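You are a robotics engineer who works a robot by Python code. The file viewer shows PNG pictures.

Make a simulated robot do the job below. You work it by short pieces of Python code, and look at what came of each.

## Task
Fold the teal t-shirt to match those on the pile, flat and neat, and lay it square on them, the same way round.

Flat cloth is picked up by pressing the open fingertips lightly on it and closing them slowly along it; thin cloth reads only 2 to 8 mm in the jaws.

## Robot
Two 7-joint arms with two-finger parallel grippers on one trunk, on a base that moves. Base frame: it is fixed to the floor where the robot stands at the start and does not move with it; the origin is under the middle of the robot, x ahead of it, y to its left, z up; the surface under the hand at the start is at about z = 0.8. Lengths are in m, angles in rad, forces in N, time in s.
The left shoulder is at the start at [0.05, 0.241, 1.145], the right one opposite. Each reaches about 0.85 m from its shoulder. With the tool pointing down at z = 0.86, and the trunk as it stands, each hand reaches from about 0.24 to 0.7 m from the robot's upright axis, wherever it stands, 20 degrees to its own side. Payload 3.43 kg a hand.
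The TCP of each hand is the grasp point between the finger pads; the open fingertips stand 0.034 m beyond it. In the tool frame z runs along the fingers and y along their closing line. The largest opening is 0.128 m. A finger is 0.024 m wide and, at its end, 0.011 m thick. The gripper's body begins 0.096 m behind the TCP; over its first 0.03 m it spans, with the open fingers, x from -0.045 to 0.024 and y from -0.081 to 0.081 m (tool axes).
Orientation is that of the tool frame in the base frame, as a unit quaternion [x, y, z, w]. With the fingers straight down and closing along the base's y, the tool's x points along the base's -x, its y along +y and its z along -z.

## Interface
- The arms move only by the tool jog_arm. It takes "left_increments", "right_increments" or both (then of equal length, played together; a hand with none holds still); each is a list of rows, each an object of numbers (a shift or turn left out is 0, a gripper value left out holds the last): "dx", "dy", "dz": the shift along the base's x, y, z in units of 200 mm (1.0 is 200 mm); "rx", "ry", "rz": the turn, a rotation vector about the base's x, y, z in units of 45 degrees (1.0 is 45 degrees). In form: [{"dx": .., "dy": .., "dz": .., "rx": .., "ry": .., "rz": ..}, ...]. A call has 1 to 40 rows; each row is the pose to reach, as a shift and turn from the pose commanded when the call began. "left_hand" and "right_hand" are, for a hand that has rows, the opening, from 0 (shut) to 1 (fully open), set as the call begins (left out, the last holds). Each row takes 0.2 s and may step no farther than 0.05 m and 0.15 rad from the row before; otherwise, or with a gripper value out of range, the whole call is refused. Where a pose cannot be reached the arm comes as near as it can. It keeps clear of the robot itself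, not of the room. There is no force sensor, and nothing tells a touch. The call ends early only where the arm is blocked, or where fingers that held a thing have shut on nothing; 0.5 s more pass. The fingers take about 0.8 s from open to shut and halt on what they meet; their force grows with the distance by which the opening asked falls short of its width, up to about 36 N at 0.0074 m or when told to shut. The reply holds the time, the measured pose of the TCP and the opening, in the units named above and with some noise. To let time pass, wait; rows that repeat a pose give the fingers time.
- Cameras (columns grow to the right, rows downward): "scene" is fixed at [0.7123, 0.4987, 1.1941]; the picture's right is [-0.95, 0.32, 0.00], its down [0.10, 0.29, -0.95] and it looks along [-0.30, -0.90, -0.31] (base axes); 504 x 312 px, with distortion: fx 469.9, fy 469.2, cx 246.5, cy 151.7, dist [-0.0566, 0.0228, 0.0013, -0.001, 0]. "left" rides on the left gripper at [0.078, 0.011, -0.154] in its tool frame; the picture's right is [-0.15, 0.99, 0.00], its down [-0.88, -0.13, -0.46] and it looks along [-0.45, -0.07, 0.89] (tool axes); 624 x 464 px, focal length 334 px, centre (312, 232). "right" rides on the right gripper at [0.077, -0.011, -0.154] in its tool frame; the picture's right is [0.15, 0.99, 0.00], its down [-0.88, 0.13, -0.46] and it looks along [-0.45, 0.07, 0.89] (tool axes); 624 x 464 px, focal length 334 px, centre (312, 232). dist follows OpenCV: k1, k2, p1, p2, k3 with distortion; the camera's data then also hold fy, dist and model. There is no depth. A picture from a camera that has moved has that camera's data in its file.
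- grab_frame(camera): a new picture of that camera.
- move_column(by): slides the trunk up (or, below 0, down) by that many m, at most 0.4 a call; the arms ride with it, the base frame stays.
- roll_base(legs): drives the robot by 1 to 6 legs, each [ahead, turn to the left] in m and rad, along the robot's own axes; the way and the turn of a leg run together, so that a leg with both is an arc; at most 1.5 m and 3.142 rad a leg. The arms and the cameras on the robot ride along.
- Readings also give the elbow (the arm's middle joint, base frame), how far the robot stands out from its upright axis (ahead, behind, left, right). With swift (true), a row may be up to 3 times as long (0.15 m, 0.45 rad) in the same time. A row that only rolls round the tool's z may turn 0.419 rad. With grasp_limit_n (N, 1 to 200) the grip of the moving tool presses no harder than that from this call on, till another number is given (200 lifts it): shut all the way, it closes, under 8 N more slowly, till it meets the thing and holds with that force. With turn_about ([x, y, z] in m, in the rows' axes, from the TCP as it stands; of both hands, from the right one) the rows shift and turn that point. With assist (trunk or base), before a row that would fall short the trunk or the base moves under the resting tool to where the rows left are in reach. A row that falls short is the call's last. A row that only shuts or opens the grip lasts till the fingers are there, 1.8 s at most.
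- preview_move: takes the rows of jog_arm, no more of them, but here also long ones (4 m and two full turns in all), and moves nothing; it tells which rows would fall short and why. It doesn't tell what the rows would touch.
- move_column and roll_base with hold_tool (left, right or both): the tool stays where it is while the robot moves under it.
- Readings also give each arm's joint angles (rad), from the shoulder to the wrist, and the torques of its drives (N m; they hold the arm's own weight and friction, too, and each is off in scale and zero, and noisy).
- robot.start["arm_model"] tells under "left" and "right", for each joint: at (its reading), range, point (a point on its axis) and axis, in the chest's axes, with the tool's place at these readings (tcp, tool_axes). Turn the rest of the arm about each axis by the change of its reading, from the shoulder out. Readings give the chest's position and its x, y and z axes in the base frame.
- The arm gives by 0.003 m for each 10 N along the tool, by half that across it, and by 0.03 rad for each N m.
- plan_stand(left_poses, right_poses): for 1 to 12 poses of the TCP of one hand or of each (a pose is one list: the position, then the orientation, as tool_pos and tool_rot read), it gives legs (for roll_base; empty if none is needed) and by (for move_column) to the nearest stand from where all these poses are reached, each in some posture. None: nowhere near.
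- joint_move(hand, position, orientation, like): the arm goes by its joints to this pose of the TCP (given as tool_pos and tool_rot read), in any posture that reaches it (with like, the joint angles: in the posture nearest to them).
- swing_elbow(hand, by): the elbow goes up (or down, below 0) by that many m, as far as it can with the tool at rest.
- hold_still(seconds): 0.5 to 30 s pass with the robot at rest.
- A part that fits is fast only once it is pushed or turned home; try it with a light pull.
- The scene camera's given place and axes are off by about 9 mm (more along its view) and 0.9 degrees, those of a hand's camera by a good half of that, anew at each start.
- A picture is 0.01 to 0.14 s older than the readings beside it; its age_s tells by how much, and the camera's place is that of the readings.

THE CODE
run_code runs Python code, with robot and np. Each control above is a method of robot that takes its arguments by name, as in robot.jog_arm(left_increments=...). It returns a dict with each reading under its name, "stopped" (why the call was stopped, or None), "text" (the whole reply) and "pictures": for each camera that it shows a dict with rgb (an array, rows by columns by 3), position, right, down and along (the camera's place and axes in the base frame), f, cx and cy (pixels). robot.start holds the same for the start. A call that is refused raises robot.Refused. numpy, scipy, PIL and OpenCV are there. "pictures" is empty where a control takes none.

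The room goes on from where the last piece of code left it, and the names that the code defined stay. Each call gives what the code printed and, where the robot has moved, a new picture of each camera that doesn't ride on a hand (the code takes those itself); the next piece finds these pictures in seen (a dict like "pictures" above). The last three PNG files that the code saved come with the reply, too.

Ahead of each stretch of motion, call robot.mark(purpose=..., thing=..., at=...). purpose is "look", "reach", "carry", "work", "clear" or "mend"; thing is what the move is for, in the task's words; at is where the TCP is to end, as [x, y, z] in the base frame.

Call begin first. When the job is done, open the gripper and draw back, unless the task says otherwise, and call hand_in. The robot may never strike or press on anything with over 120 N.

Request:
begin()

```text
The code runs in /workdir/runs/start0.
time: 0.0
left_tool_pos: [0.4728, 0.0539, 1.0377]
left_tool_rot: [0.0, 1.0, 0.0, 0.0]
left_width: 0.128
left_joint angles: [1.897, 0.318, -1.616, 1.468, -1.267, 1.66, -1.984]
left_joint torques: [12.89, -0.03, 5.4, -2.21, 0.24, -0.15, 0.04]
left_elbow: [0.335, 0.319, 1.2411]
right_tool_pos: [0.3039, -0.2151, 1.0888]
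right_tool_rot: [0.0, 1.0, 0.001, 0.001]
right_width: 0.128
right_joint angles: [-0.251, 2.354, 0.747, 2.203, -0.752, 1.393, -2.183]
right_joint torques: [6.07, 4.57, 4.95, -4.09, 0.09, -0.01, -0.05]
right_elbow: [0.121, -0.451, 1.363]
trunk travel left (down, up): [-0.317, 0.084]
robot x, y, heading: [-0.0006, 0.0025, 0.001]
stands out: [0.52, 0.28, 0.38, 0.52]
chest position: [0.0, -0.0001, 1.1453]
chest axes: [[1.0, 0.0, 0.0], [0.0, 1.0, 0.0], [0.0, 0.0, 1.0]]
at 0 s; pictures: scene
```

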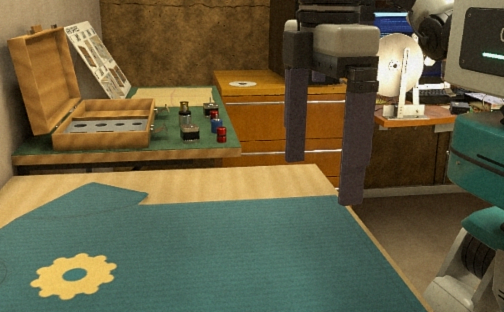

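```python
from PIL import Image
import json
print(robot.start.keys())
print(robot.start['text'])
def sv(p,name,sc=1):
    im=Image.fromarray(p['rgb'])
    if sc!=1: im=im.resize((int(im.width*sc),int(im.height*sc)),Image.LANCZOS)
    im.save(name)
P0={}
for c in ['scene','left','right']:
    r=robot.grab_frame(camera=c)
    print(r.keys())
    p=r['pictures'][c]; P0[c]=p
    print({k:v for k,v in p.items() if k!='rgb'})
    sv(p,c+'0.png',2)
print(robot.start['arm_model'])
```

```text
dict_keys(['stopped', 'text', 'time', 'left_tool_pos', 'left_tool_rot', 'left_width', 'left_joint angles', 'left_joint torques', 'left_elbow', 'right_tool_pos', 'right_tool_rot', 'right_width', 'right_joint angles', 'right_joint torques', 'right_elbow', 'trunk travel left (down, up)', 'robot x, y, heading', 'stands out', 'chest position', 'chest axes', 'pictures', 'arm_model'])
time: 0.0
left_tool_pos: [0.4728, 0.0539, 1.0377]
left_tool_rot: [0.0, 1.0, 0.0, 0.0]
left_width: 0.128
left_joint angles: [1.897, 0.318, -1.616, 1.468, -1.267, 1.66, -1.984]
left_joint torques: [12.89, -0.03, 5.4, -2.21, 0.24, -0.15, 0.04]
left_elbow: [0.335, 0.319, 1.2411]
right_tool_pos: [0.3039, -0.2151, 1.0888]
right_tool_rot: [0.0, 1.0, 0.001, 0.001]
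right_width: 0.128
right_joint angles: [-0.251, 2.354, 0.747, 2.203, -0.752, 1.393, -2.183]
right_joint torques: [6.07, 4.57, 4.95, -4.09, 0.09, -0.01, -0.05]
right_elbow: [0.121, -0.451, 1.363]
trunk travel left (down, up): [-0.317, 0.084]
robot x, y, heading: [-0.0006, 0.0025, 0.001]
stands out: [0.52, 0.28, 0.38, 0.52]
chest position: [0.0, -0.0001, 1.1453]
chest axes: [[1.0, 0.0, 0.0], [0.0, 1.0, 0.0], [0.0, 0.0, 1.0]]
dict_keys(['stopped', 'text', 'taken', 'pictures'])
{'position': array([0.7123, 0.4987, 1.1941]), 'right': array([-0.9487,  0.3162,  0.    ]), 'down': array([ 0.098 ,  0.2941, -0.9507]), 'along': array([-0.3007, -0.9019, -0.31  ]), 'f': 469.9, 'cx': 246.5, 'cy': 151.7, 'fy': 469.2, 'dist': array([-0.0566,  0.0228,  0.0013, -0.001 ,  0.    ]), 'model': 'radial', 'age_s': 0.104}
dict_keys(['stopped', 'text', 'taken', 'pictures'])
{'position': array([0.3949, 0.0647, 1.1916]), 'right': array([1.465e-01, 9.892e-01, 9.000e-04]), 'down': array([ 0.8795, -0.1307,  0.4577]), 'along': array([ 0.4528, -0.0663, -0.8892]), 'f': 334.5, 'cx': 312.0, 'cy': 232.0, 'age_s': 0.024}
dict_keys(['stopped', 'text', 'taken', 'pictures'])
{'position': array([ 0.2269, -0.2263,  1.2429]), 'right': array([-0.1455,  0.9894,  0.0015]), 'down': array([0.8792, 0.1285, 0.4589]), 'along': array([ 0.4539,  0.0681, -0.8885]), 'f': 334.5, 'cx': 312.0, 'cy': 232.0, 'age_s': 0.048}
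{'left': {'at': [1.89805, 0.31817, -1.61617, 1.46765, -1.26746, 1.65946, -1.98514], 'range': [[-1.15192, 2.96706], [-0.40143, 2.56563], [-2.56563, 2.56563], [0.03491, 2.51327], [-2.86234, 2.86234], [-2.00713, 2.00713], [-3.00197, 3.00197]], 'point': [[0.05, 0.1768, 0.0], [0.05, 0.2412, 0.0], [0.1336, 0.2702, 0.0284], [0.335, 0.3192, 0.0958], [0.3908, 0.2398, 0.1103], [0.4727, 0.0539, 0.1283], [0.4727, 0.0539, 0.0733]], 'axis': [[0.0, -1.0, 0.0], [-0.3214, 0.0, 0.9469], [-0.8994, -0.3129, -0.3053], [0.3077, 0.0431, -0.9505], [-0.4015, 0.9116, -0.0886], [0.9152, 0.4031, 0.0002], [-0.0002, 0.0, 1.0]], 'slides': [False, False, False, False, False, False, False], 'tcp': [0.4728, 0.0539, -0.1077], 'tool_axes': [[-1.0, -0.0005, -0.0002], [-0.0005, 1.0, 0.0], [0.0002, 0.0, -1.0]]}, 'right': {'at': [-0.25133, 2.35393, 0.74648, 2.20261, -0.75241, 1.3933, -2.18358], 'range': [[-1.15192, 2.96706], [-0.40143, 2.56563], [-2.56563, 2.56563], [0.03491, 2.51327], [-2.86234, 2.86234], [-2.00713, 2.00713], [-3.00197, 3.00197]], 'point': [[0.05, -0.1767, 0.0], [0.05, -0.2411, 0.0], [0.0663, -0.3071, 0.0635], [0.121, -0.4513, 0.2175], [0.188, -0.3798, 0.2151], [0.3037, -0.2155, 0.1795], [0.3037, -0.2154, 0.1245]], 'axis': [[0.0, -1.0, 0.0], [-0.9686, 0.0, 0.2487], [0.1754, -0.7088, 0.6833], [-0.5283, 0.5178, 0.6728], [0.5667, 0.8052, -0.1747], [-0.8177, 0.5756, 0.0], [0.0012, 0.0016, -1.0]], 'slides': [False, False, False, False, False, False, False], 'tcp': [0.3039, -0.2151, -0.0565], 'tool_axes': [[-1.0, 0.0005, -0.0012], [0.0005, 1.0, 0.0016], [0.0012, 0.0016, -1.0]]}}
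at 0 s; pictures: scene0.png, left0.png, right0.png
```

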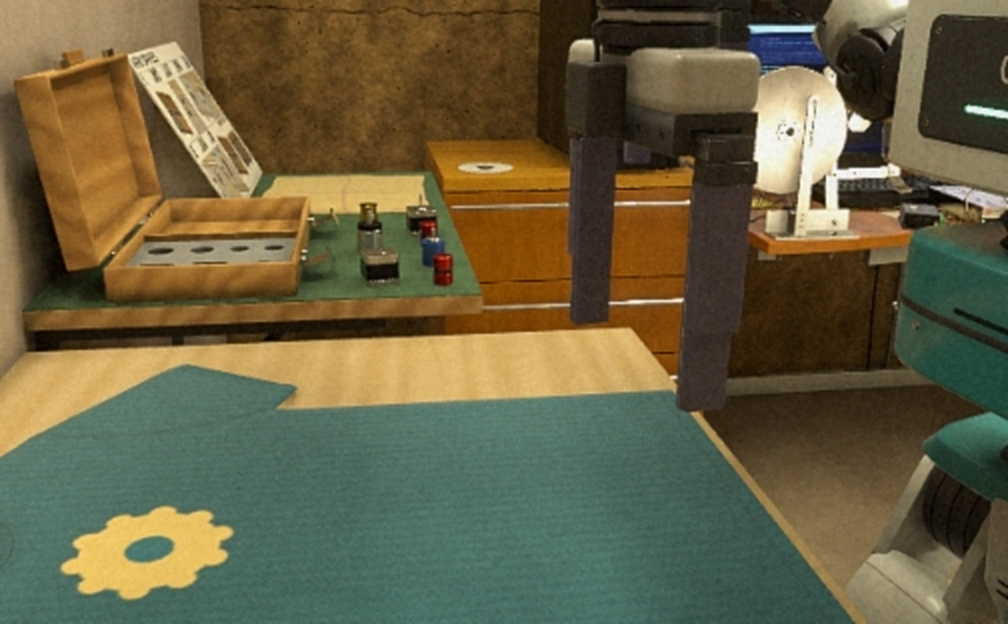

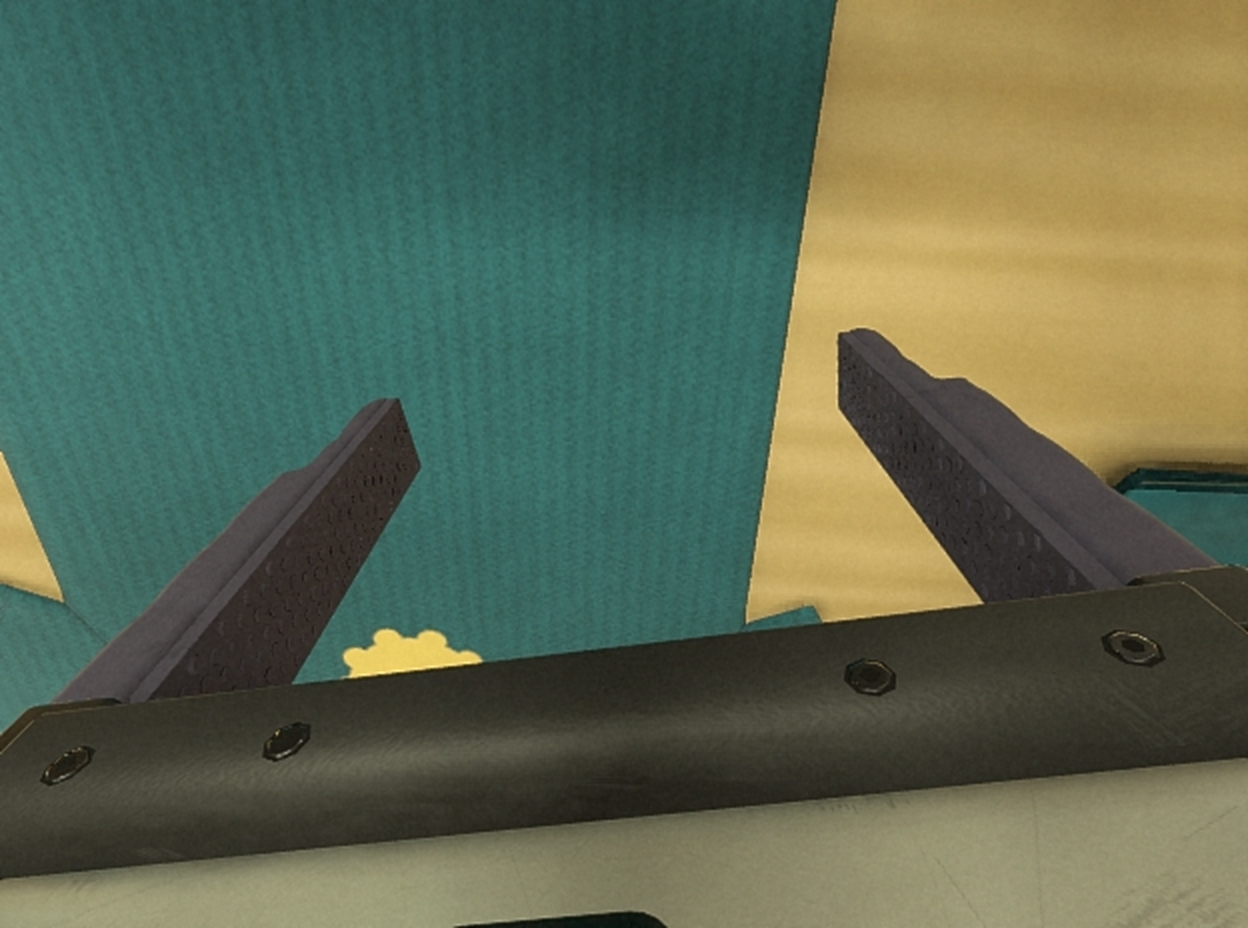

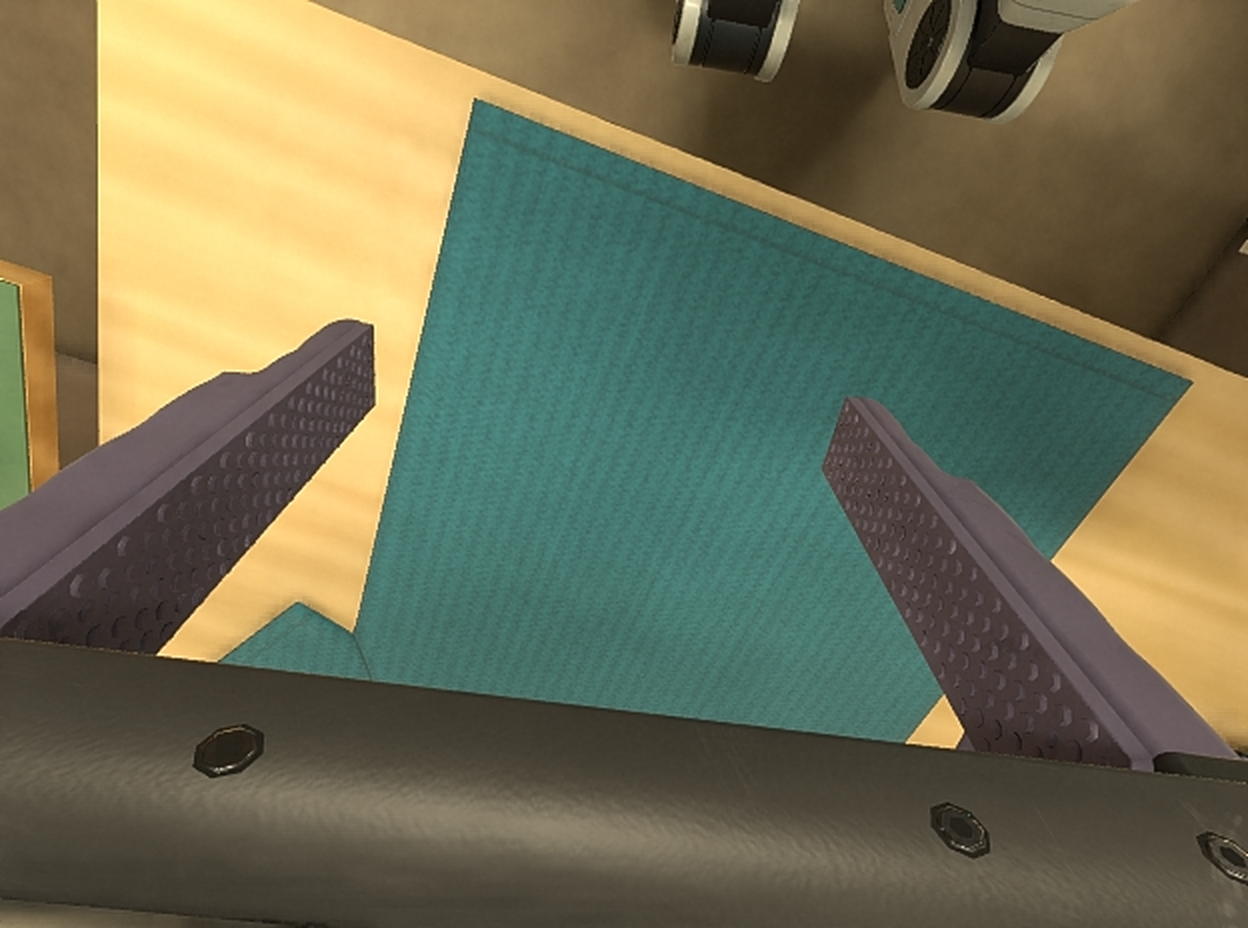

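```python
import cv2
from PIL import ImageDraw
def proj(p,X):
    X=np.asarray(X,float); d=X-p['position']
    z=d@p['along']; x=(d@p['right'])/z; y=(d@p['down'])/z
    if 'dist' in p:
        k1,k2,p1,p2,k3=p['dist']; r2=x*x+y*y
        f=1+k1*r2+k2*r2**2+k3*r2**3
        x,y=x*f+2*p1*x*y+p2*(r2+2*x*x), y*f+p1*(r2+2*y*y)+2*p2*x*y
    u=p['f']*x+p['cx']; v=p.get('fy',p['f'])*y+p['cy']
    return np.stack([u,v],-1),z
def ray(p,u,v):
    if 'dist' in p:
        K=np.array([[p['f'],0,p['cx']],[0,p['fy'],p['cy']],[0,0,1]])
        x,y=cv2.undistortPoints(np.array([[[u,v]]],float),K,np.array(p['dist']))[0,0]
    else: x=(u-p['cx'])/p['f']; y=(v-p['cy'])/p['f']
    d=p['along']+x*p['right']+y*p['down']; return d/np.linalg.norm(d)
def bp(p,u,v,z=0.8):
    d=ray(p,u,v); return p['position']+d*(z-p['position'][2])/d[2]
def ortho(p,z=0.8,xr=(0.1,1.2),yr=(-0.7,0.9),res=0.0015,grid=True,name=None,gs=0.1):
    xs=np.arange(xr[1],xr[0],-res); ys=np.arange(yr[1],yr[0],-res)
    Y,X=np.meshgrid(ys,xs)
    uv,d=proj(p,np.stack([X,Y,np.full_like(X,z)],-1))
    uv[d<=0.01]=-1e4
    im=cv2.remap(p['rgb'],uv[...,0].astype(np.float32),uv[...,1].astype(np.float32),cv2.INTER_CUBIC)
    I=Image.fromarray(im)
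    if grid:
        D=ImageDraw.Draw(I,'RGBA')
        for x in np.arange(np.ceil(xr[0]/gs)*gs,xr[1],gs):
            r=(xr[1]-x)/res; D.line([(0,r),(I.width,r)],fill=(255,255,255,70)); D.text((2,r),'%.2f'%x,fill=(255,0,0,255))
        for y in np.arange(np.ceil(yr[0]/gs)*gs,yr[1],gs):
            c=(yr[1]-y)/res; D.line([(c,0),(c,I.height)],fill=(255,255,255,70)); D.text((c+2,2),'%.2f'%y,fill=(255,0,0,255))
    if name: I.save(name)
    return I
for c in P0: ortho(P0[c],name='o_'+c+'.png')
```

```text
at 0 s; pictures: o_scene.png, o_left.png, o_right.png
```

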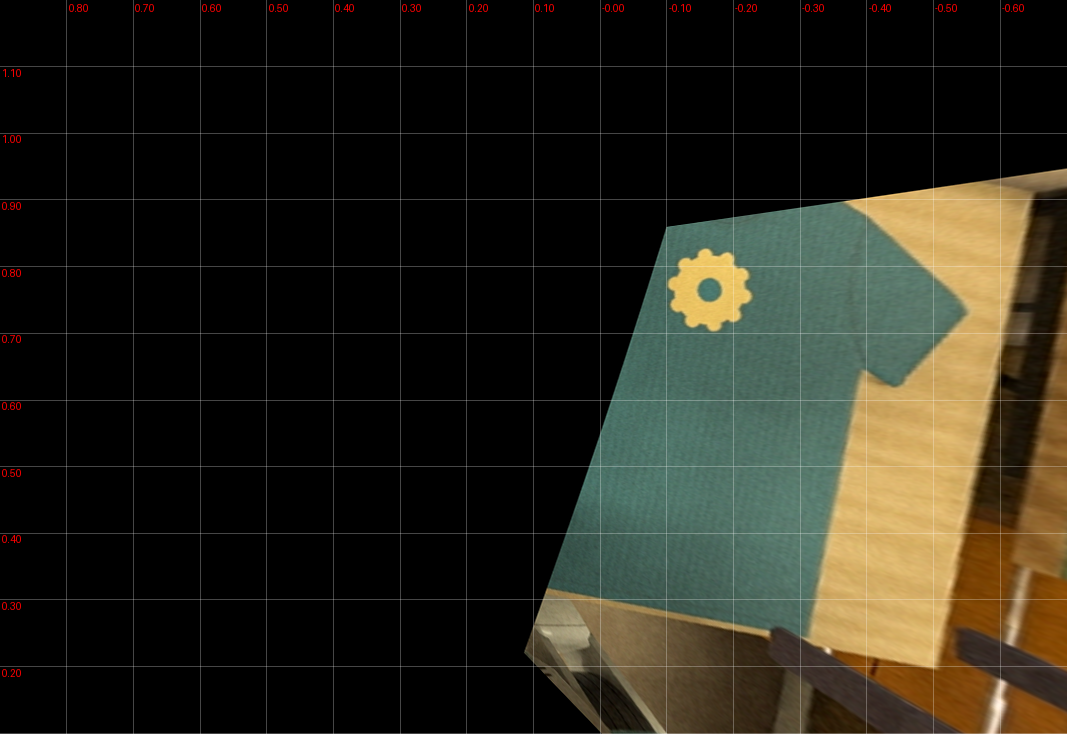

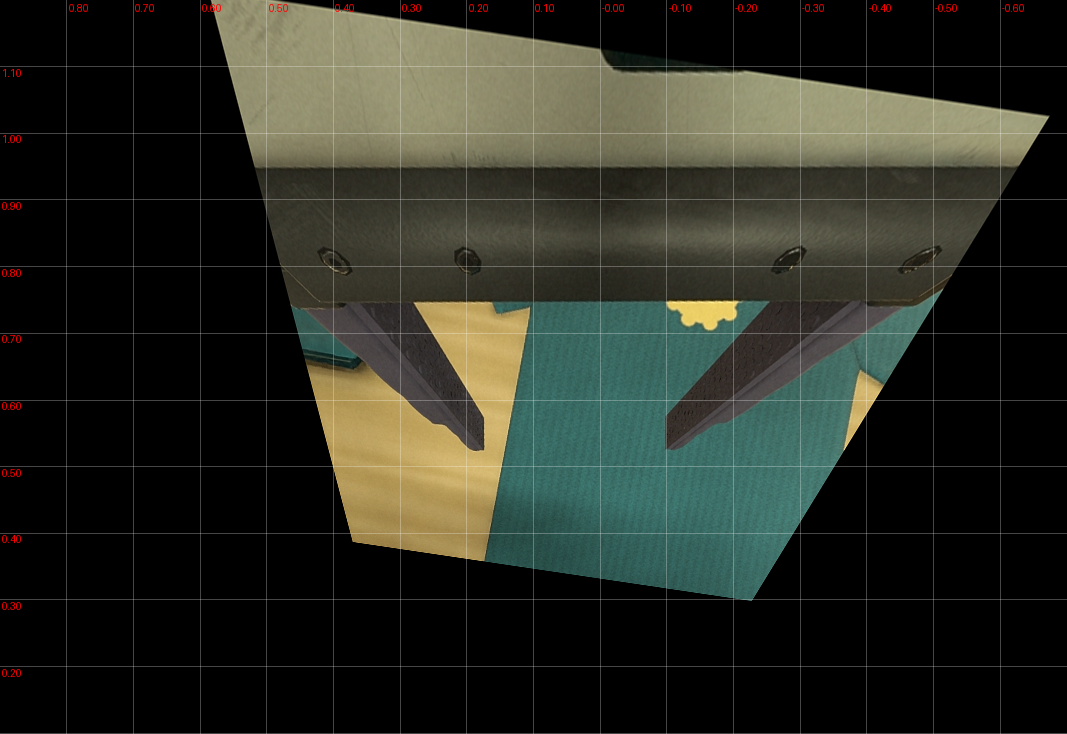

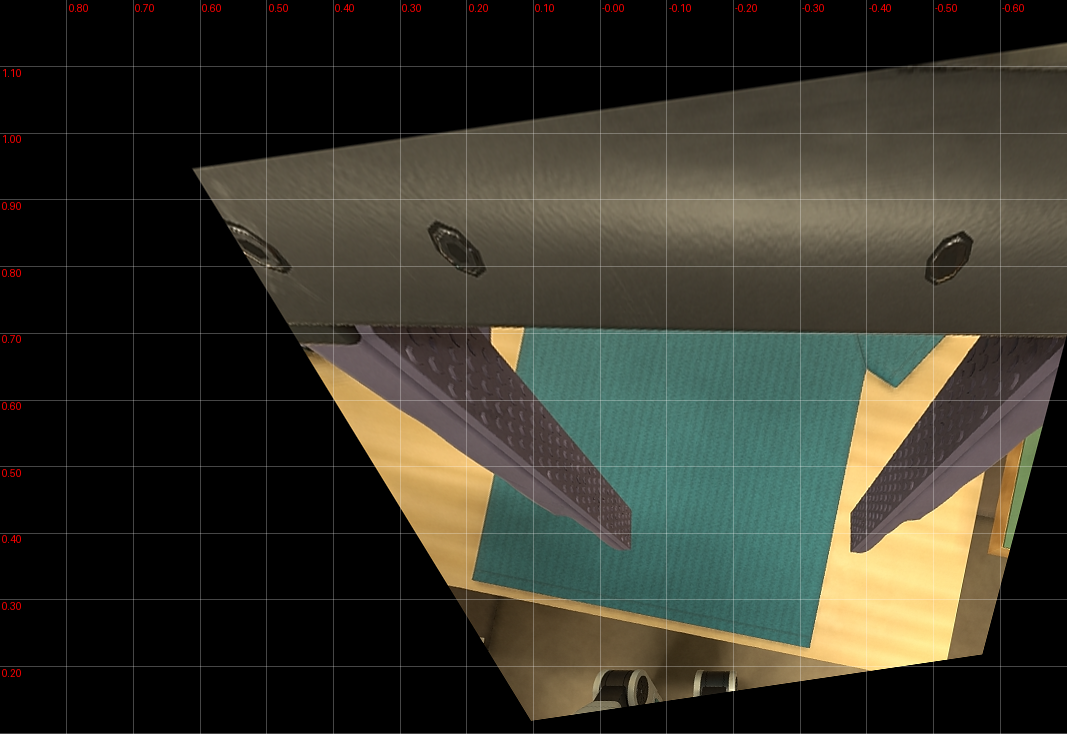

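```python
from scipy.spatial.transform import Rotation as Rot, Slerp
R0=Rot.from_quat([0,1,0,0])
def ori(yaw=0,fwd=0,side=0):
    # degrees; fwd: fingers lean toward (yawed) +x; side: fingers lean toward (yawed) +y
    return Rot.from_euler('z',yaw,degrees=True)*Rot.from_euler('y',-fwd,degrees=True)*Rot.from_euler('x',side,degrees=True)*R0
CMD={h:(np.array(robot.start[h+'_tool_pos'],float),Rot.from_quat(robot.start[h+'_tool_rot'])) for h in ['left','right']}
LAST=robot.start
def rows_of(h,poses):
    p0,r0=CMD[h]; out=[]
    for p,r in poses:
        d=(np.asarray(p)-p0)/0.2; rv=(r*r0.inv()).as_rotvec()/(np.pi/4)
        out.append(dict(dx=float(d[0]),dy=float(d[1]),dz=float(d[2]),rx=float(rv[0]),ry=float(rv[1]),rz=float(rv[2])))
    return out
def ease(n):
    t=np.arange(1,n+1)/n
    return 0.5*(t+ (3*t*t-2*t**3))   # peak speed 1.25 x mean
def line(a,b,n):
    s=ease(n); sl=Slerp([0,1],Rot.concatenate([a[1],b[1]]))
    return [(np.asarray(a[0])+(np.asarray(b[0])-np.asarray(a[0]))*t, sl(min(t,1.0))) for t in s]
def nrows(a,b,v=0.04,w=0.11):
    return int(max(1,np.ceil(1.25*np.linalg.norm(np.asarray(b[0])-np.asarray(a[0]))/v),np.ceil(1.25*(b[1]*a[1].inv()).magnitude()/w)))
def status(r):
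    print('t',r['time'],'stopped',r['stopped'])
    for h in ['left','right']:
        e=(Rot.from_quat(r[h+'_tool_rot'])*CMD[h][1].inv()).magnitude()
        print(h,np.round(r[h+'_tool_pos'],4),'err',np.round(np.array(r[h+'_tool_pos'])-CMD[h][0],4),'rot err %.3f'%e,'w',r[h+'_width'],'q',r[h+'_joint angles'])
def play(left=None,right=None,lh=None,rh=None,quiet=False,**kw):
    global LAST
    a={}
    if left is not None: a['left_increments']=rows_of('left',left)
    if right is not None: a['right_increments']=rows_of('right',right)
    if lh is not None: a['left_hand']=lh
    if rh is not None: a['right_hand']=rh
    r=robot.jog_arm(**a,**kw); LAST=r
    if left is not None: CMD['left']=(np.array(left[-1][0],float),left[-1][1])
    if right is not None: CMD['right']=(np.array(right[-1][0],float),right[-1][1])
    if not quiet or r['stopped']: status(r)
    if r['stopped']: print(r['text'])
    return r
def prev(left=None,right=None):
    a={}
    if left is not None: a['left_increments']=rows_of('left',left)
    if right is not None: a['right_increments']=rows_of('right',right)
    return robot.preview_move(**a)['text']
def grab(c): return robot.grab_frame(camera=c)['pictures'][c]
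tgt=(np.array([0.50,0.42,1.12]),ori(0,14))
path=line(CMD['left'],tgt,nrows(CMD['left'],tgt))
print(prev(left=path))
```

```text
every row is in reach
at 0 s; pictures: scene
```

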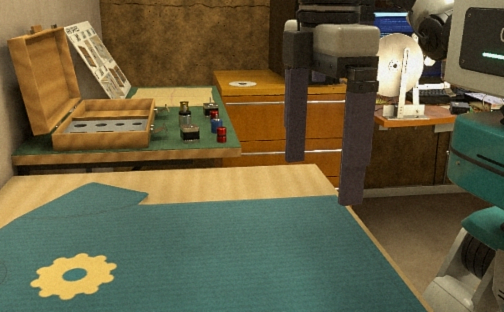

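```python
robot.mark(purpose='look',thing='the pile of folded t-shirts',at=list(map(float,tgt[0])))
r=play(left=path)
P1=grab('left'); sv(P1,'l1.png',2); ortho(P1,name='o1.png',xr=(0.3,1.3),yr=(-0.3,1.0),res=0.001)
```

```text
t 2.9 stopped None
left [0.5005 0.42   1.1206] err [0.0005 0.     0.0006] rot err 0.004 w 0.128 q [2.053, 1.108, -1.574, 1.48, -1.485, 1.789, -2.758]
right [ 0.304  -0.2153  1.0888] err [ 0.0001 -0.0002  0.    ] rot err 0.000 w 0.128 q [-0.251, 2.354, 0.747, 2.203, -0.752, 1.393, -2.183]
at 3 s; pictures: scene, l1.png, o1.png
```

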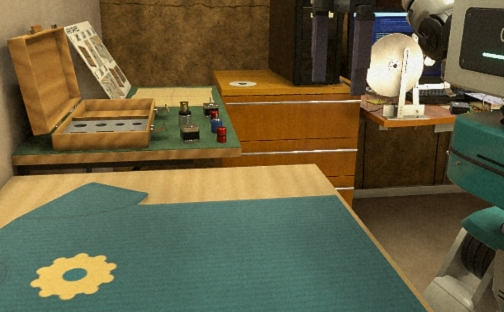

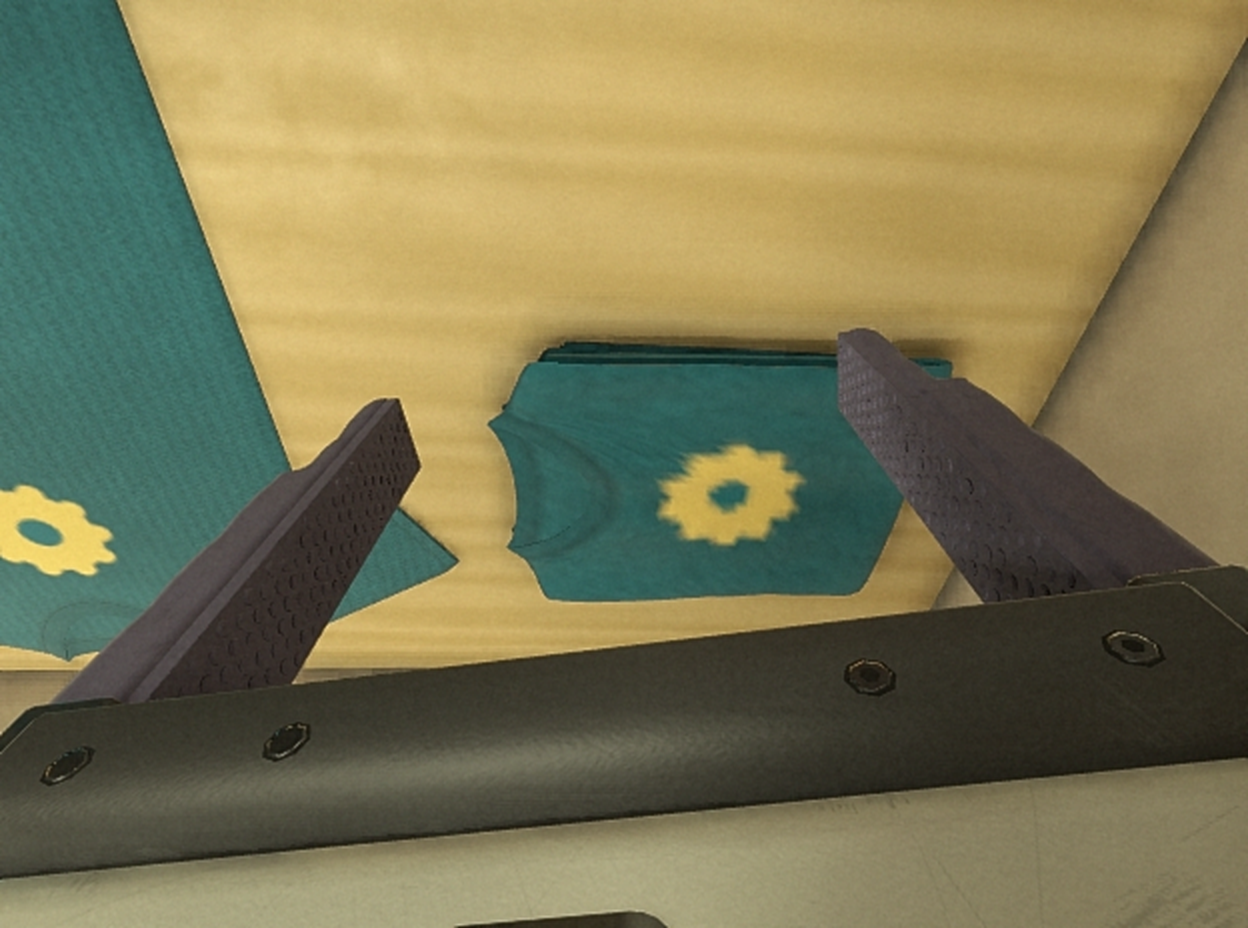

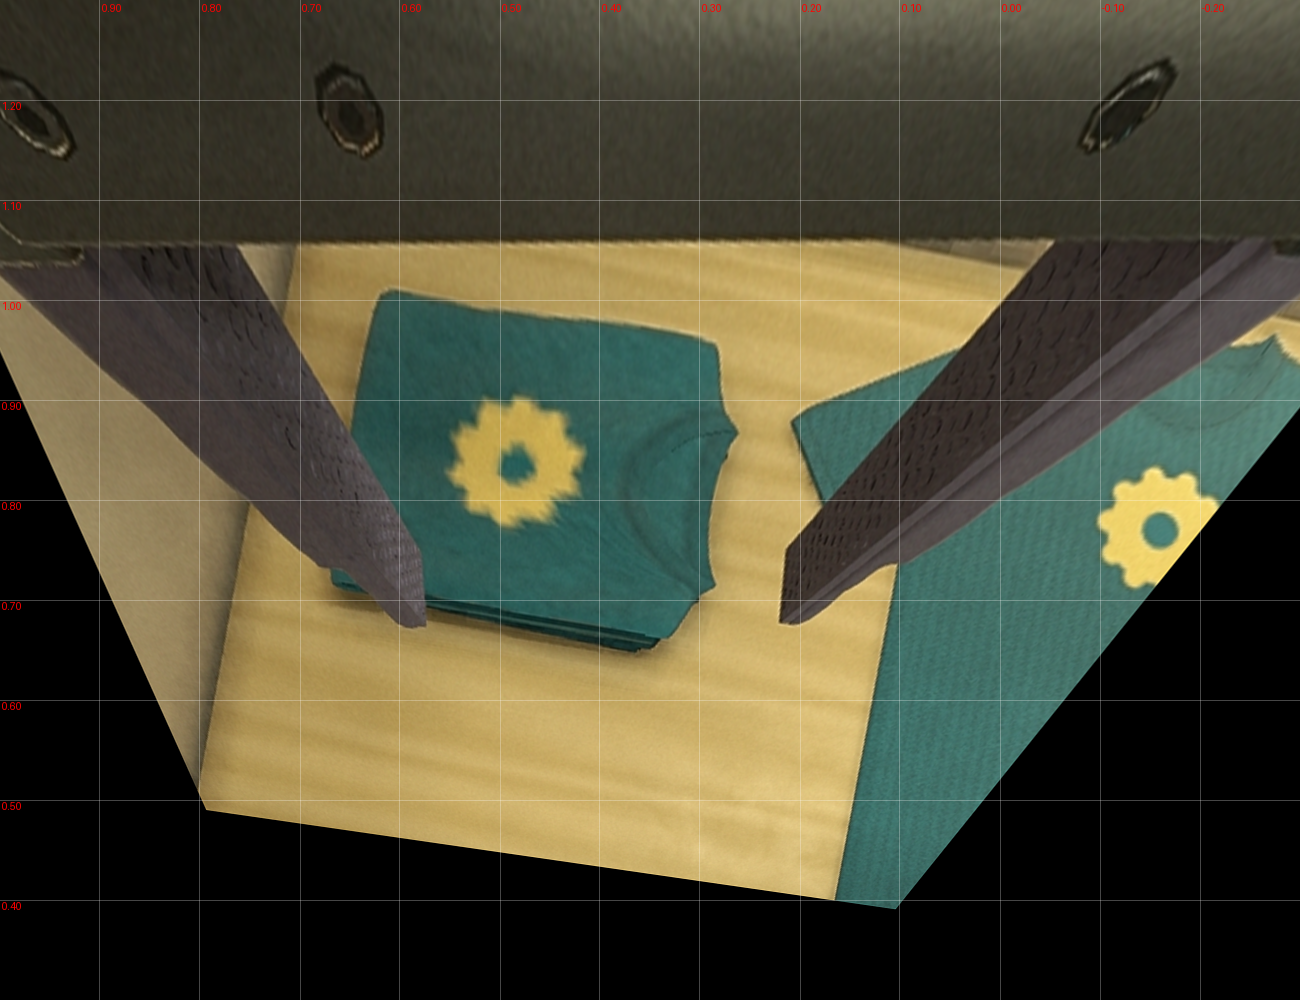

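```python
def avg(c,n=6):
    ps=[grab(c) for i in range(n)]
    p=dict(ps[-1]); p['rgb']=np.mean([q['rgb'] for q in ps],0).round().astype(np.uint8); return p
P1=avg('left',10); S1=avg('scene',10); R1=avg('right',10)
def crop(p,box,sc,name,gain=1.0):
    im=Image.fromarray(np.clip(p['rgb'].astype(float)*gain,0,255).astype(np.uint8)).crop(box)
    im=im.resize((im.width*sc,im.height*sc),Image.BICUBIC); im.save(name)
crop(P1,(230,150,490,320),5,'c1.png',1.5)
crop(P1,(0,220,120,345),8,'c2.png',1.5)
crop(S1,(0,150,250,312),5,'c3.png',1.5)
```

```text
at 3 s; pictures: c1.png, c2.png, c3.png
```

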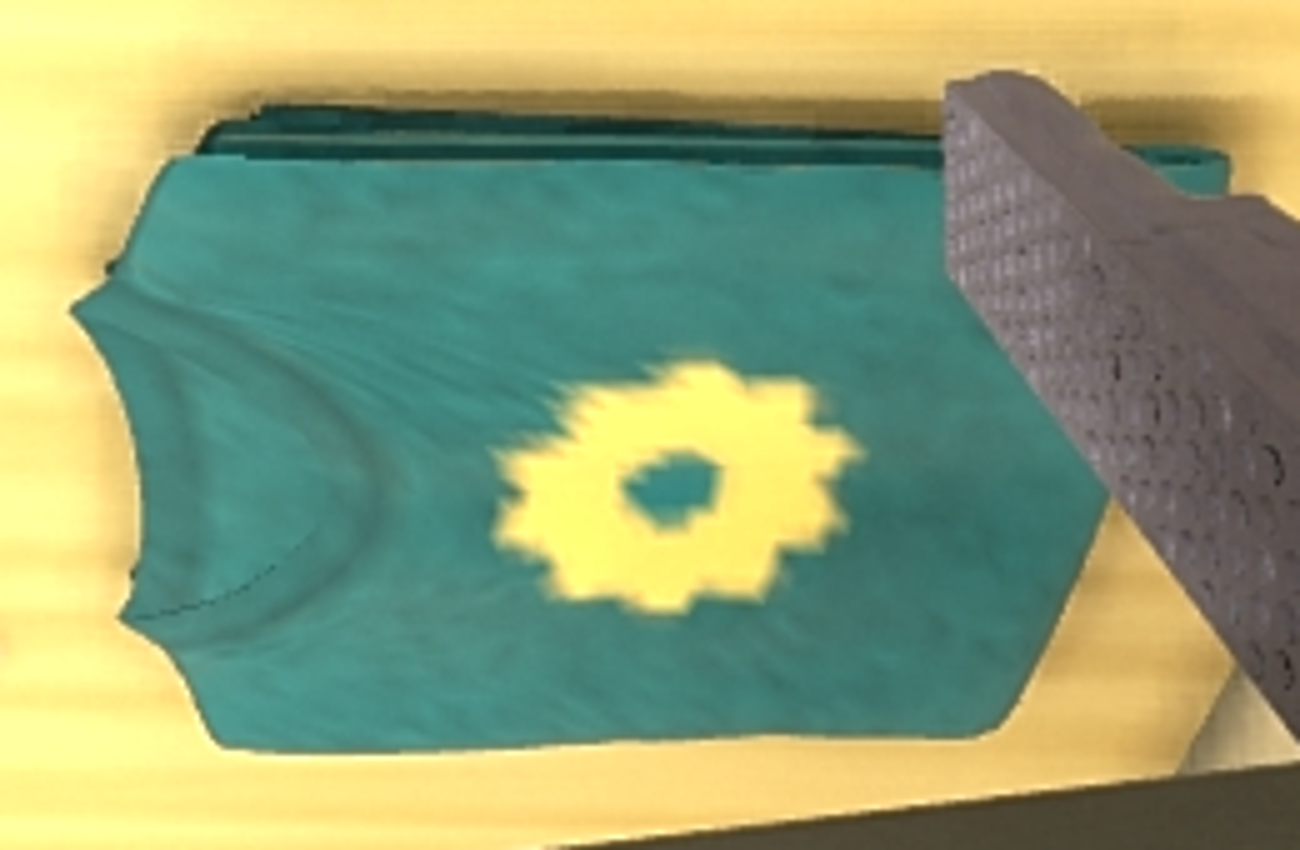

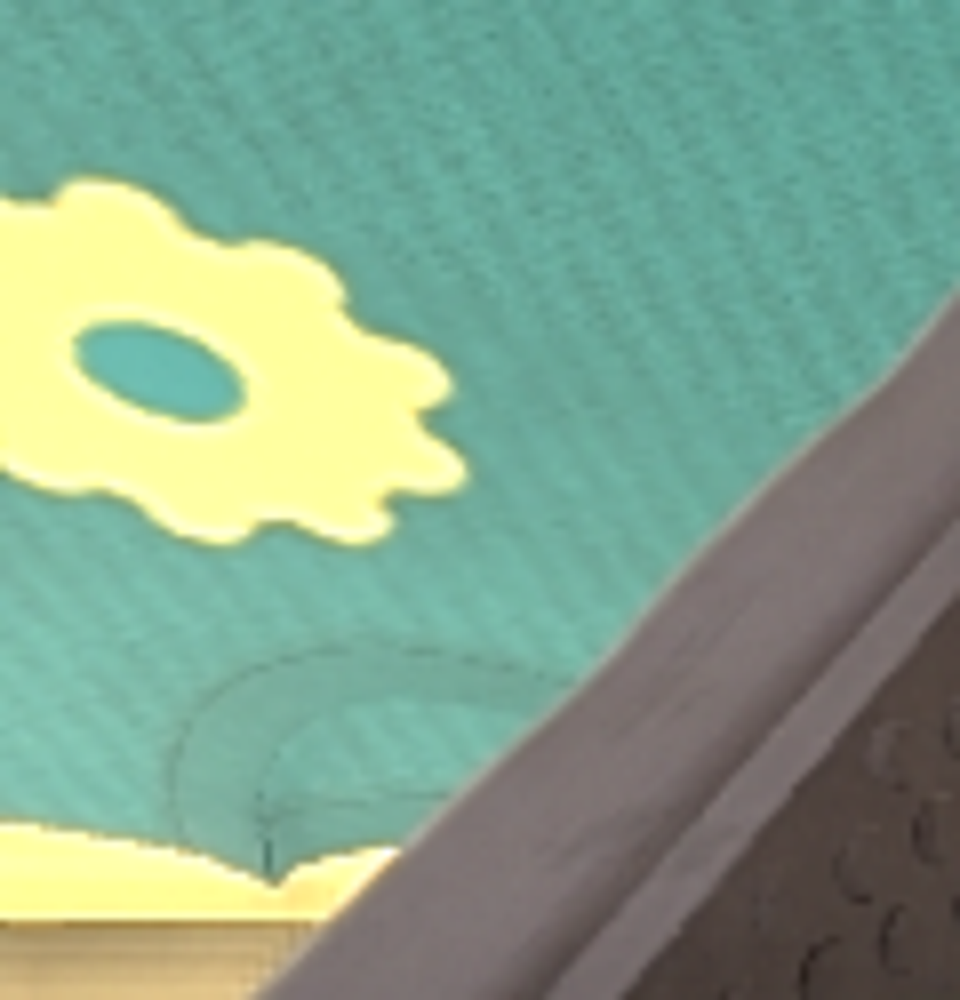

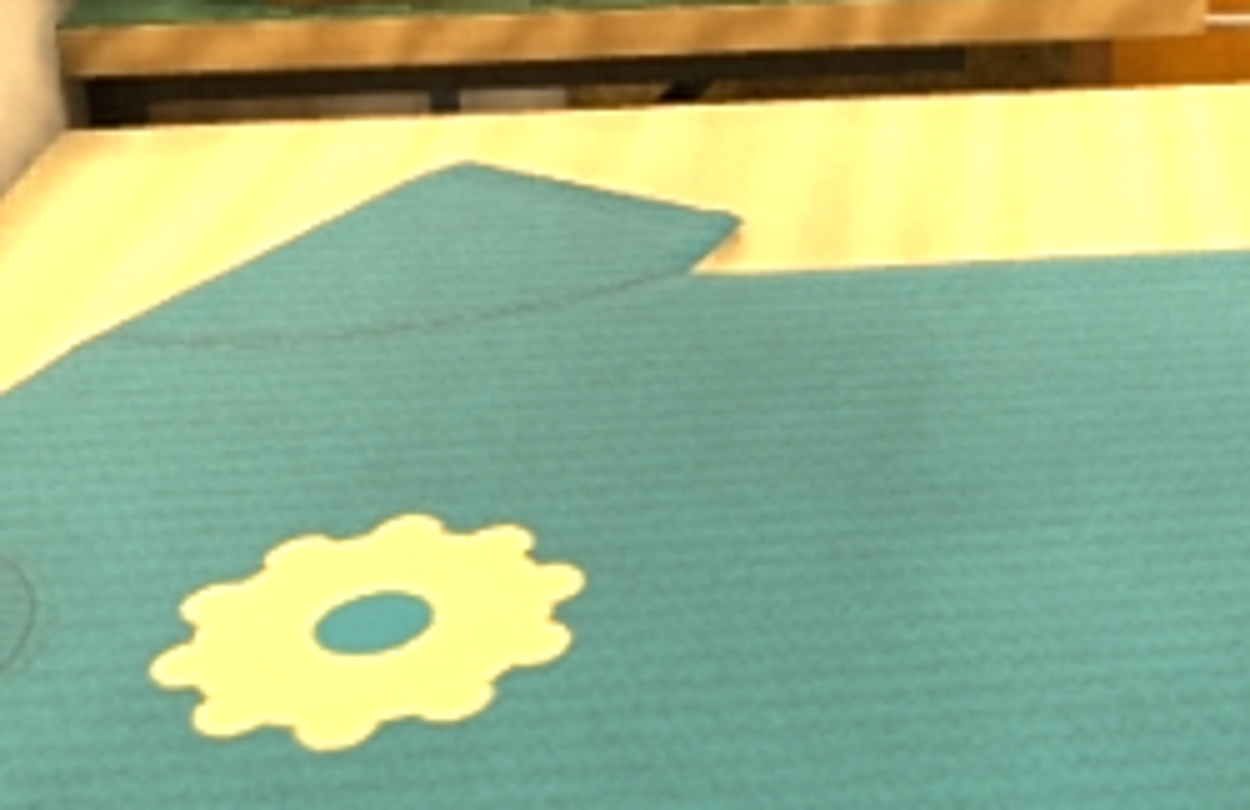

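```python
import time, os
print(os.cpu_count())
TH=np.radians(-11.0)
def T2B(u,v,z=None):
    x=u*np.cos(TH)-v*np.sin(TH); y=u*np.sin(TH)+v*np.cos(TH)
    return np.stack([x,y,np.zeros_like(x)+z],-1) if z is not None else np.stack([x,y],-1)
def B2T(p):
    p=np.asarray(p,float); q=p.copy()
    q[...,0]=p[...,0]*np.cos(TH)+p[...,1]*np.sin(TH); q[...,1]=-p[...,0]*np.sin(TH)+p[...,1]*np.cos(TH); return q
def orthoT(p,z=0.8,ur=(0.2,1.1),vr=(-0.55,0.95),res=0.001,gs=0.05,name=None,gain=1.0,polys=()):
    us=np.arange(ur[1],ur[0],-res); vs=np.arange(vr[1],vr[0],-res)
    V,U=np.meshgrid(vs,us)
    uv,d=proj(p,T2B(U,V,z)); uv[d<=0.01]=-1e4
    im=cv2.remap(p['rgb'],uv[...,0].astype(np.float32),uv[...,1].astype(np.float32),cv2.INTER_CUBIC)
    I=Image.fromarray(np.clip(im*float(gain),0,255).astype(np.uint8))
    D=ImageDraw.Draw(I,'RGBA')
    if gs:
        for x in np.arange(np.ceil(ur[0]/gs)*gs,ur[1],gs):
            r=(ur[1]-x)/res; D.line([(0,r),(I.width,r)],fill=(255,255,255,50)); D.text((2,r),'%.2f'%x,fill=(255,0,0,255))
        for y in np.arange(np.ceil(vr[0]/gs)*gs,vr[1],gs):
            c=(vr[1]-y)/res; D.line([(c,0),(c,I.height)],fill=(255,255,255,50)); D.text((c+2,2),'%.2f'%y,fill=(255,0,0,255))
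    for pl in polys:
        D.line([((vr[1]-q[1])/res,(ur[1]-q[0])/res) for q in pl],fill=(255,0,255,200))
    if name: I.save(name)
    return I
orthoT(P1,name='a.png',vr=(-0.3,0.95),gain=1.3); orthoT(R1,name='b.png',vr=(-0.55,0.45),ur=(0.15,0.85)); orthoT(S1,name='c.png',vr=(-0.55,0.3),ur=(0.15,1.1))
```

```text
2
at 3 s; pictures: a.png, b.png, c.png
```

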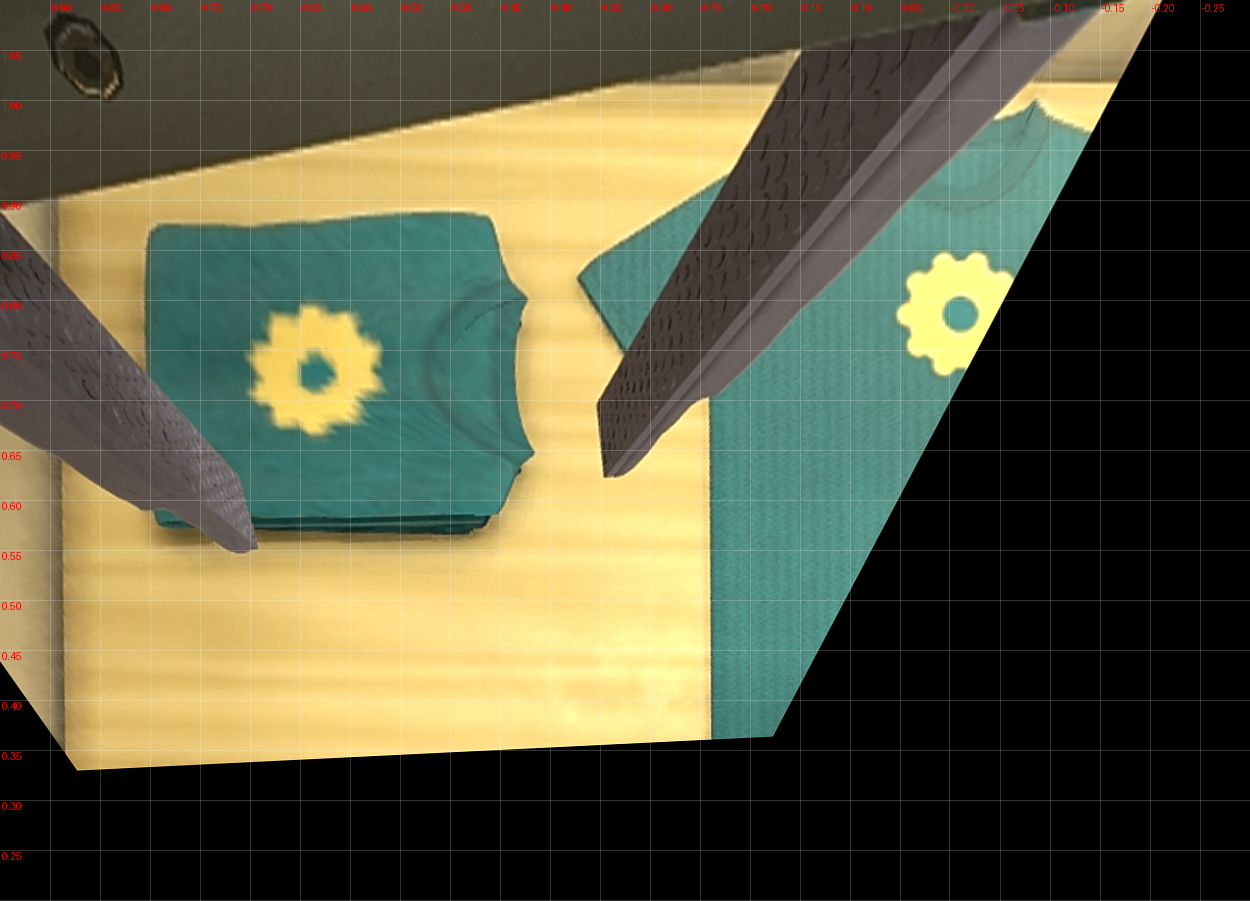

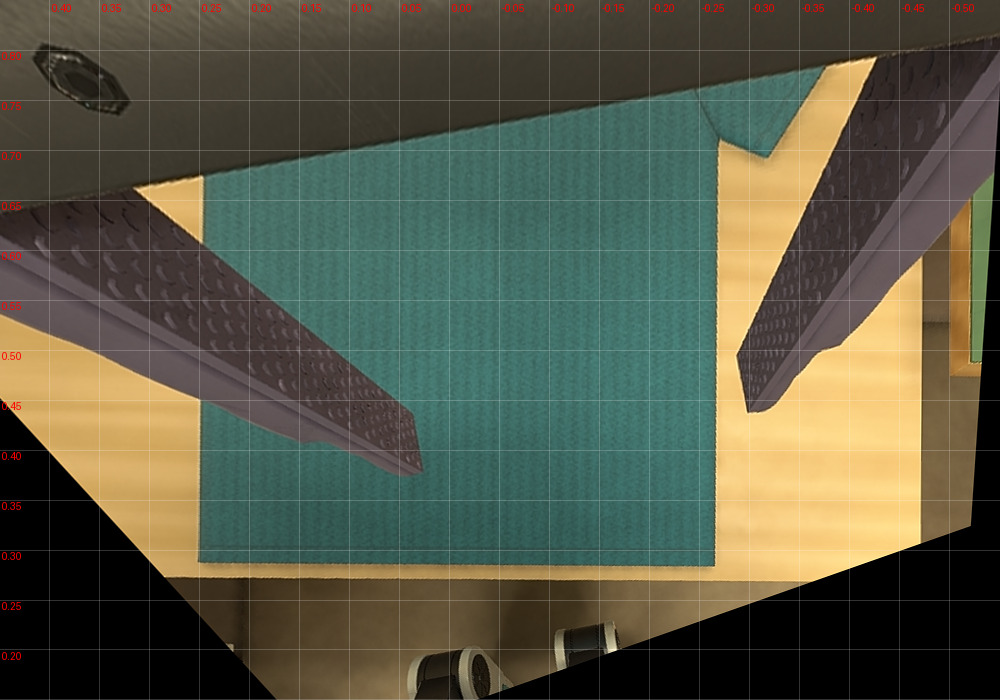

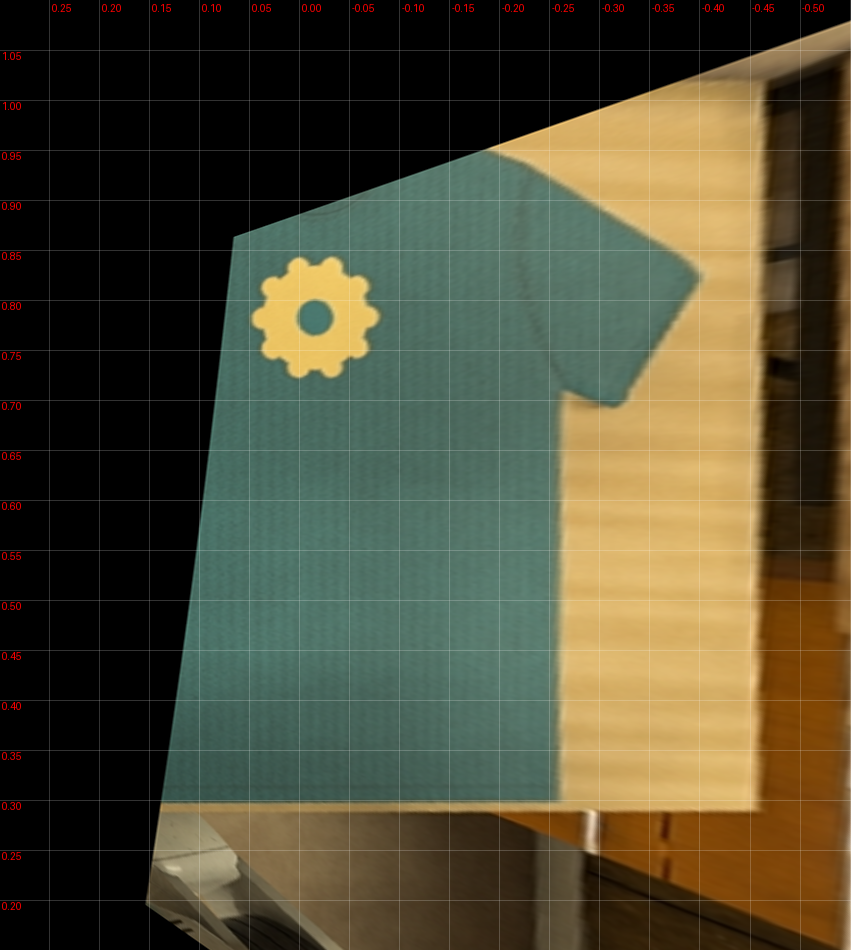

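```python
def pose7(p,r): return [float(x) for x in p]+[float(x) for x in r.as_quat()]
def oriT(yaw=0,fwd=0,side=0): return ori(yaw-11,fwd,side)
ZT=0.80
for u in [0.70,0.74,0.78,0.82,0.86,0.90,0.95]:
    try:
        r=robot.plan_stand(left_poses=[pose7(T2B(u,0.2,0.835),oriT())],right_poses=[pose7(T2B(u,-0.2,0.835),oriT())])
        print(u,r['text'])
    except Exception as e: print(u,e)
for px in [(447,165),(450,150),(425,300),(440,275),(470,265),(456,20),(452,85)]:
    d=ray(S1,*px)
    print(px,[np.round(S1['position']+d*(y-S1['position'][1])/d[1],3) for y in (0.12,0,-0.12)])
```

```text
0.7 legs: [[0.0, 0.464], [0.1677, 0.0], [0.0, -0.726]]
by: 0.0
0.74 legs: None
by: None
0.78 legs: None
by: None
0.82 legs: None
by: None
0.86 legs: None
by: None
0.9 legs: None
by: None
0.95 legs: None
by: None
(447, 165) [array([0.359, 0.12 , 1.026]), array([0.246, 0.   , 0.972]), array([ 0.134, -0.12 ,  0.919])]
(450, 150) [array([0.357, 0.12 , 1.042]), array([0.245, 0.   , 0.994]), array([ 0.132, -0.12 ,  0.946])]
(425, 300) [array([0.362, 0.12 , 0.855]), array([0.251, 0.   , 0.748]), array([ 0.14, -0.12,  0.64])]
(440, 275) [array([0.345, 0.12 , 0.886]), array([0.229, 0.   , 0.788]), array([ 0.113, -0.12 ,  0.691])]
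(470, 265) [array([0.301, 0.12 , 0.891]), array([0.171, 0.   , 0.794]), array([ 0.041, -0.12 ,  0.698])]
(456, 20) [array([0.371, 0.12 , 1.177]), array([ 0.263, -0.   ,  1.171]), array([ 0.155, -0.12 ,  1.166])]
(452, 85) [array([0.366, 0.12 , 1.113]), array([0.256, 0.   , 1.087]), array([ 0.147, -0.12 ,  1.061])]
at 3 s; pictures: scene
```

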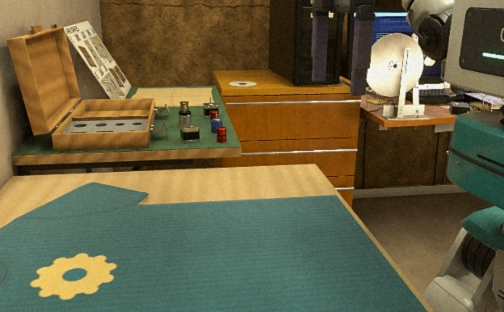

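```python
def stand_after(legs,start=None):
    x,y,h=start if start is not None else LAST['robot x, y, heading']
    for a,t in legs:
        if abs(t)<1e-6: x+=a*np.cos(h); y+=a*np.sin(h)
        else: x+=a/t*(np.sin(h+t)-np.sin(h)); y-=a/t*(np.cos(h+t)-np.cos(h)); h+=t
    q=B2T(np.array([x,y])); return np.round([q[0],q[1],np.degrees(h-TH)],3)
def ps(L=None,R=None):
    a={}
    if L: a['left_poses']=[pose7(*x) for x in L]
    if R: a['right_poses']=[pose7(*x) for x in R]
    t=time.time(); r=robot.plan_stand(**a)
    return (stand_after(r['legs']) if r['legs'] is not None else None, r['by'], round(time.time()-t,1))
for u in [0.66,0.68,0.70,0.71,0.72,0.73]:
    print('both',u,ps([(T2B(u,0.2,0.835),oriT())],[(T2B(u,-0.2,0.835),oriT())]))
for u in [0.75,0.8,0.84,0.88,0.9,0.92,0.94,0.96]:
    print('left',u,ps([(T2B(u,-0.15,0.835),oriT())]))
for f in [20,30,40,50]:
    print('SH',f,ps([(T2B(0.94,-0.15,0.83),oriT(0,f))],[(T2B(0.305,-0.15,0.835),oriT())]))
```

```text
both 0.66 (array([ 0.132,  0.105, -3.954]), 0.0, 0.1)
both 0.68 (array([ 0.132,  0.105, -3.954]), 0.0, 0.1)
both 0.7 (array([ 0.132,  0.105, -3.954]), 0.0, 0.1)
both 0.71 (array([ 0.132,  0.105, -3.954]), 0.0, 0.1)
both 0.72 (array([ 0.132,  0.105, -3.954]), 0.0, 0.1)
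both 0.73 (array([ 0.132,  0.105, -3.954]), 0.0, 0.1)
left 0.75 (array([  0.056,  -0.292, -48.931]), 0.0, 0.1)
left 0.8 (array([ 8.7000e-02, -5.7000e-02, -7.8897e+01]), -0.2, 0.1)
left 0.84 (array([  0.101,  -0.13 , -78.954]), -0.2, 0.3)
left 0.88 (array([  0.101,  -0.13 , -78.954]), -0.2, 0.1)
left 0.9 (array([  0.101,  -0.13 , -78.954]), -0.2, 0.2)
left 0.92 (None, None, 0.1)
left 0.94 (None, None, 0.1)
left 0.96 (None, None, 0.1)
SH 20 (None, None, 0.1)
SH 30 (None, None, 0.1)
SH 40 (None, None, 0.1)
SH 50 (None, None, 0.2)
at 3 s; pictures: scene
```

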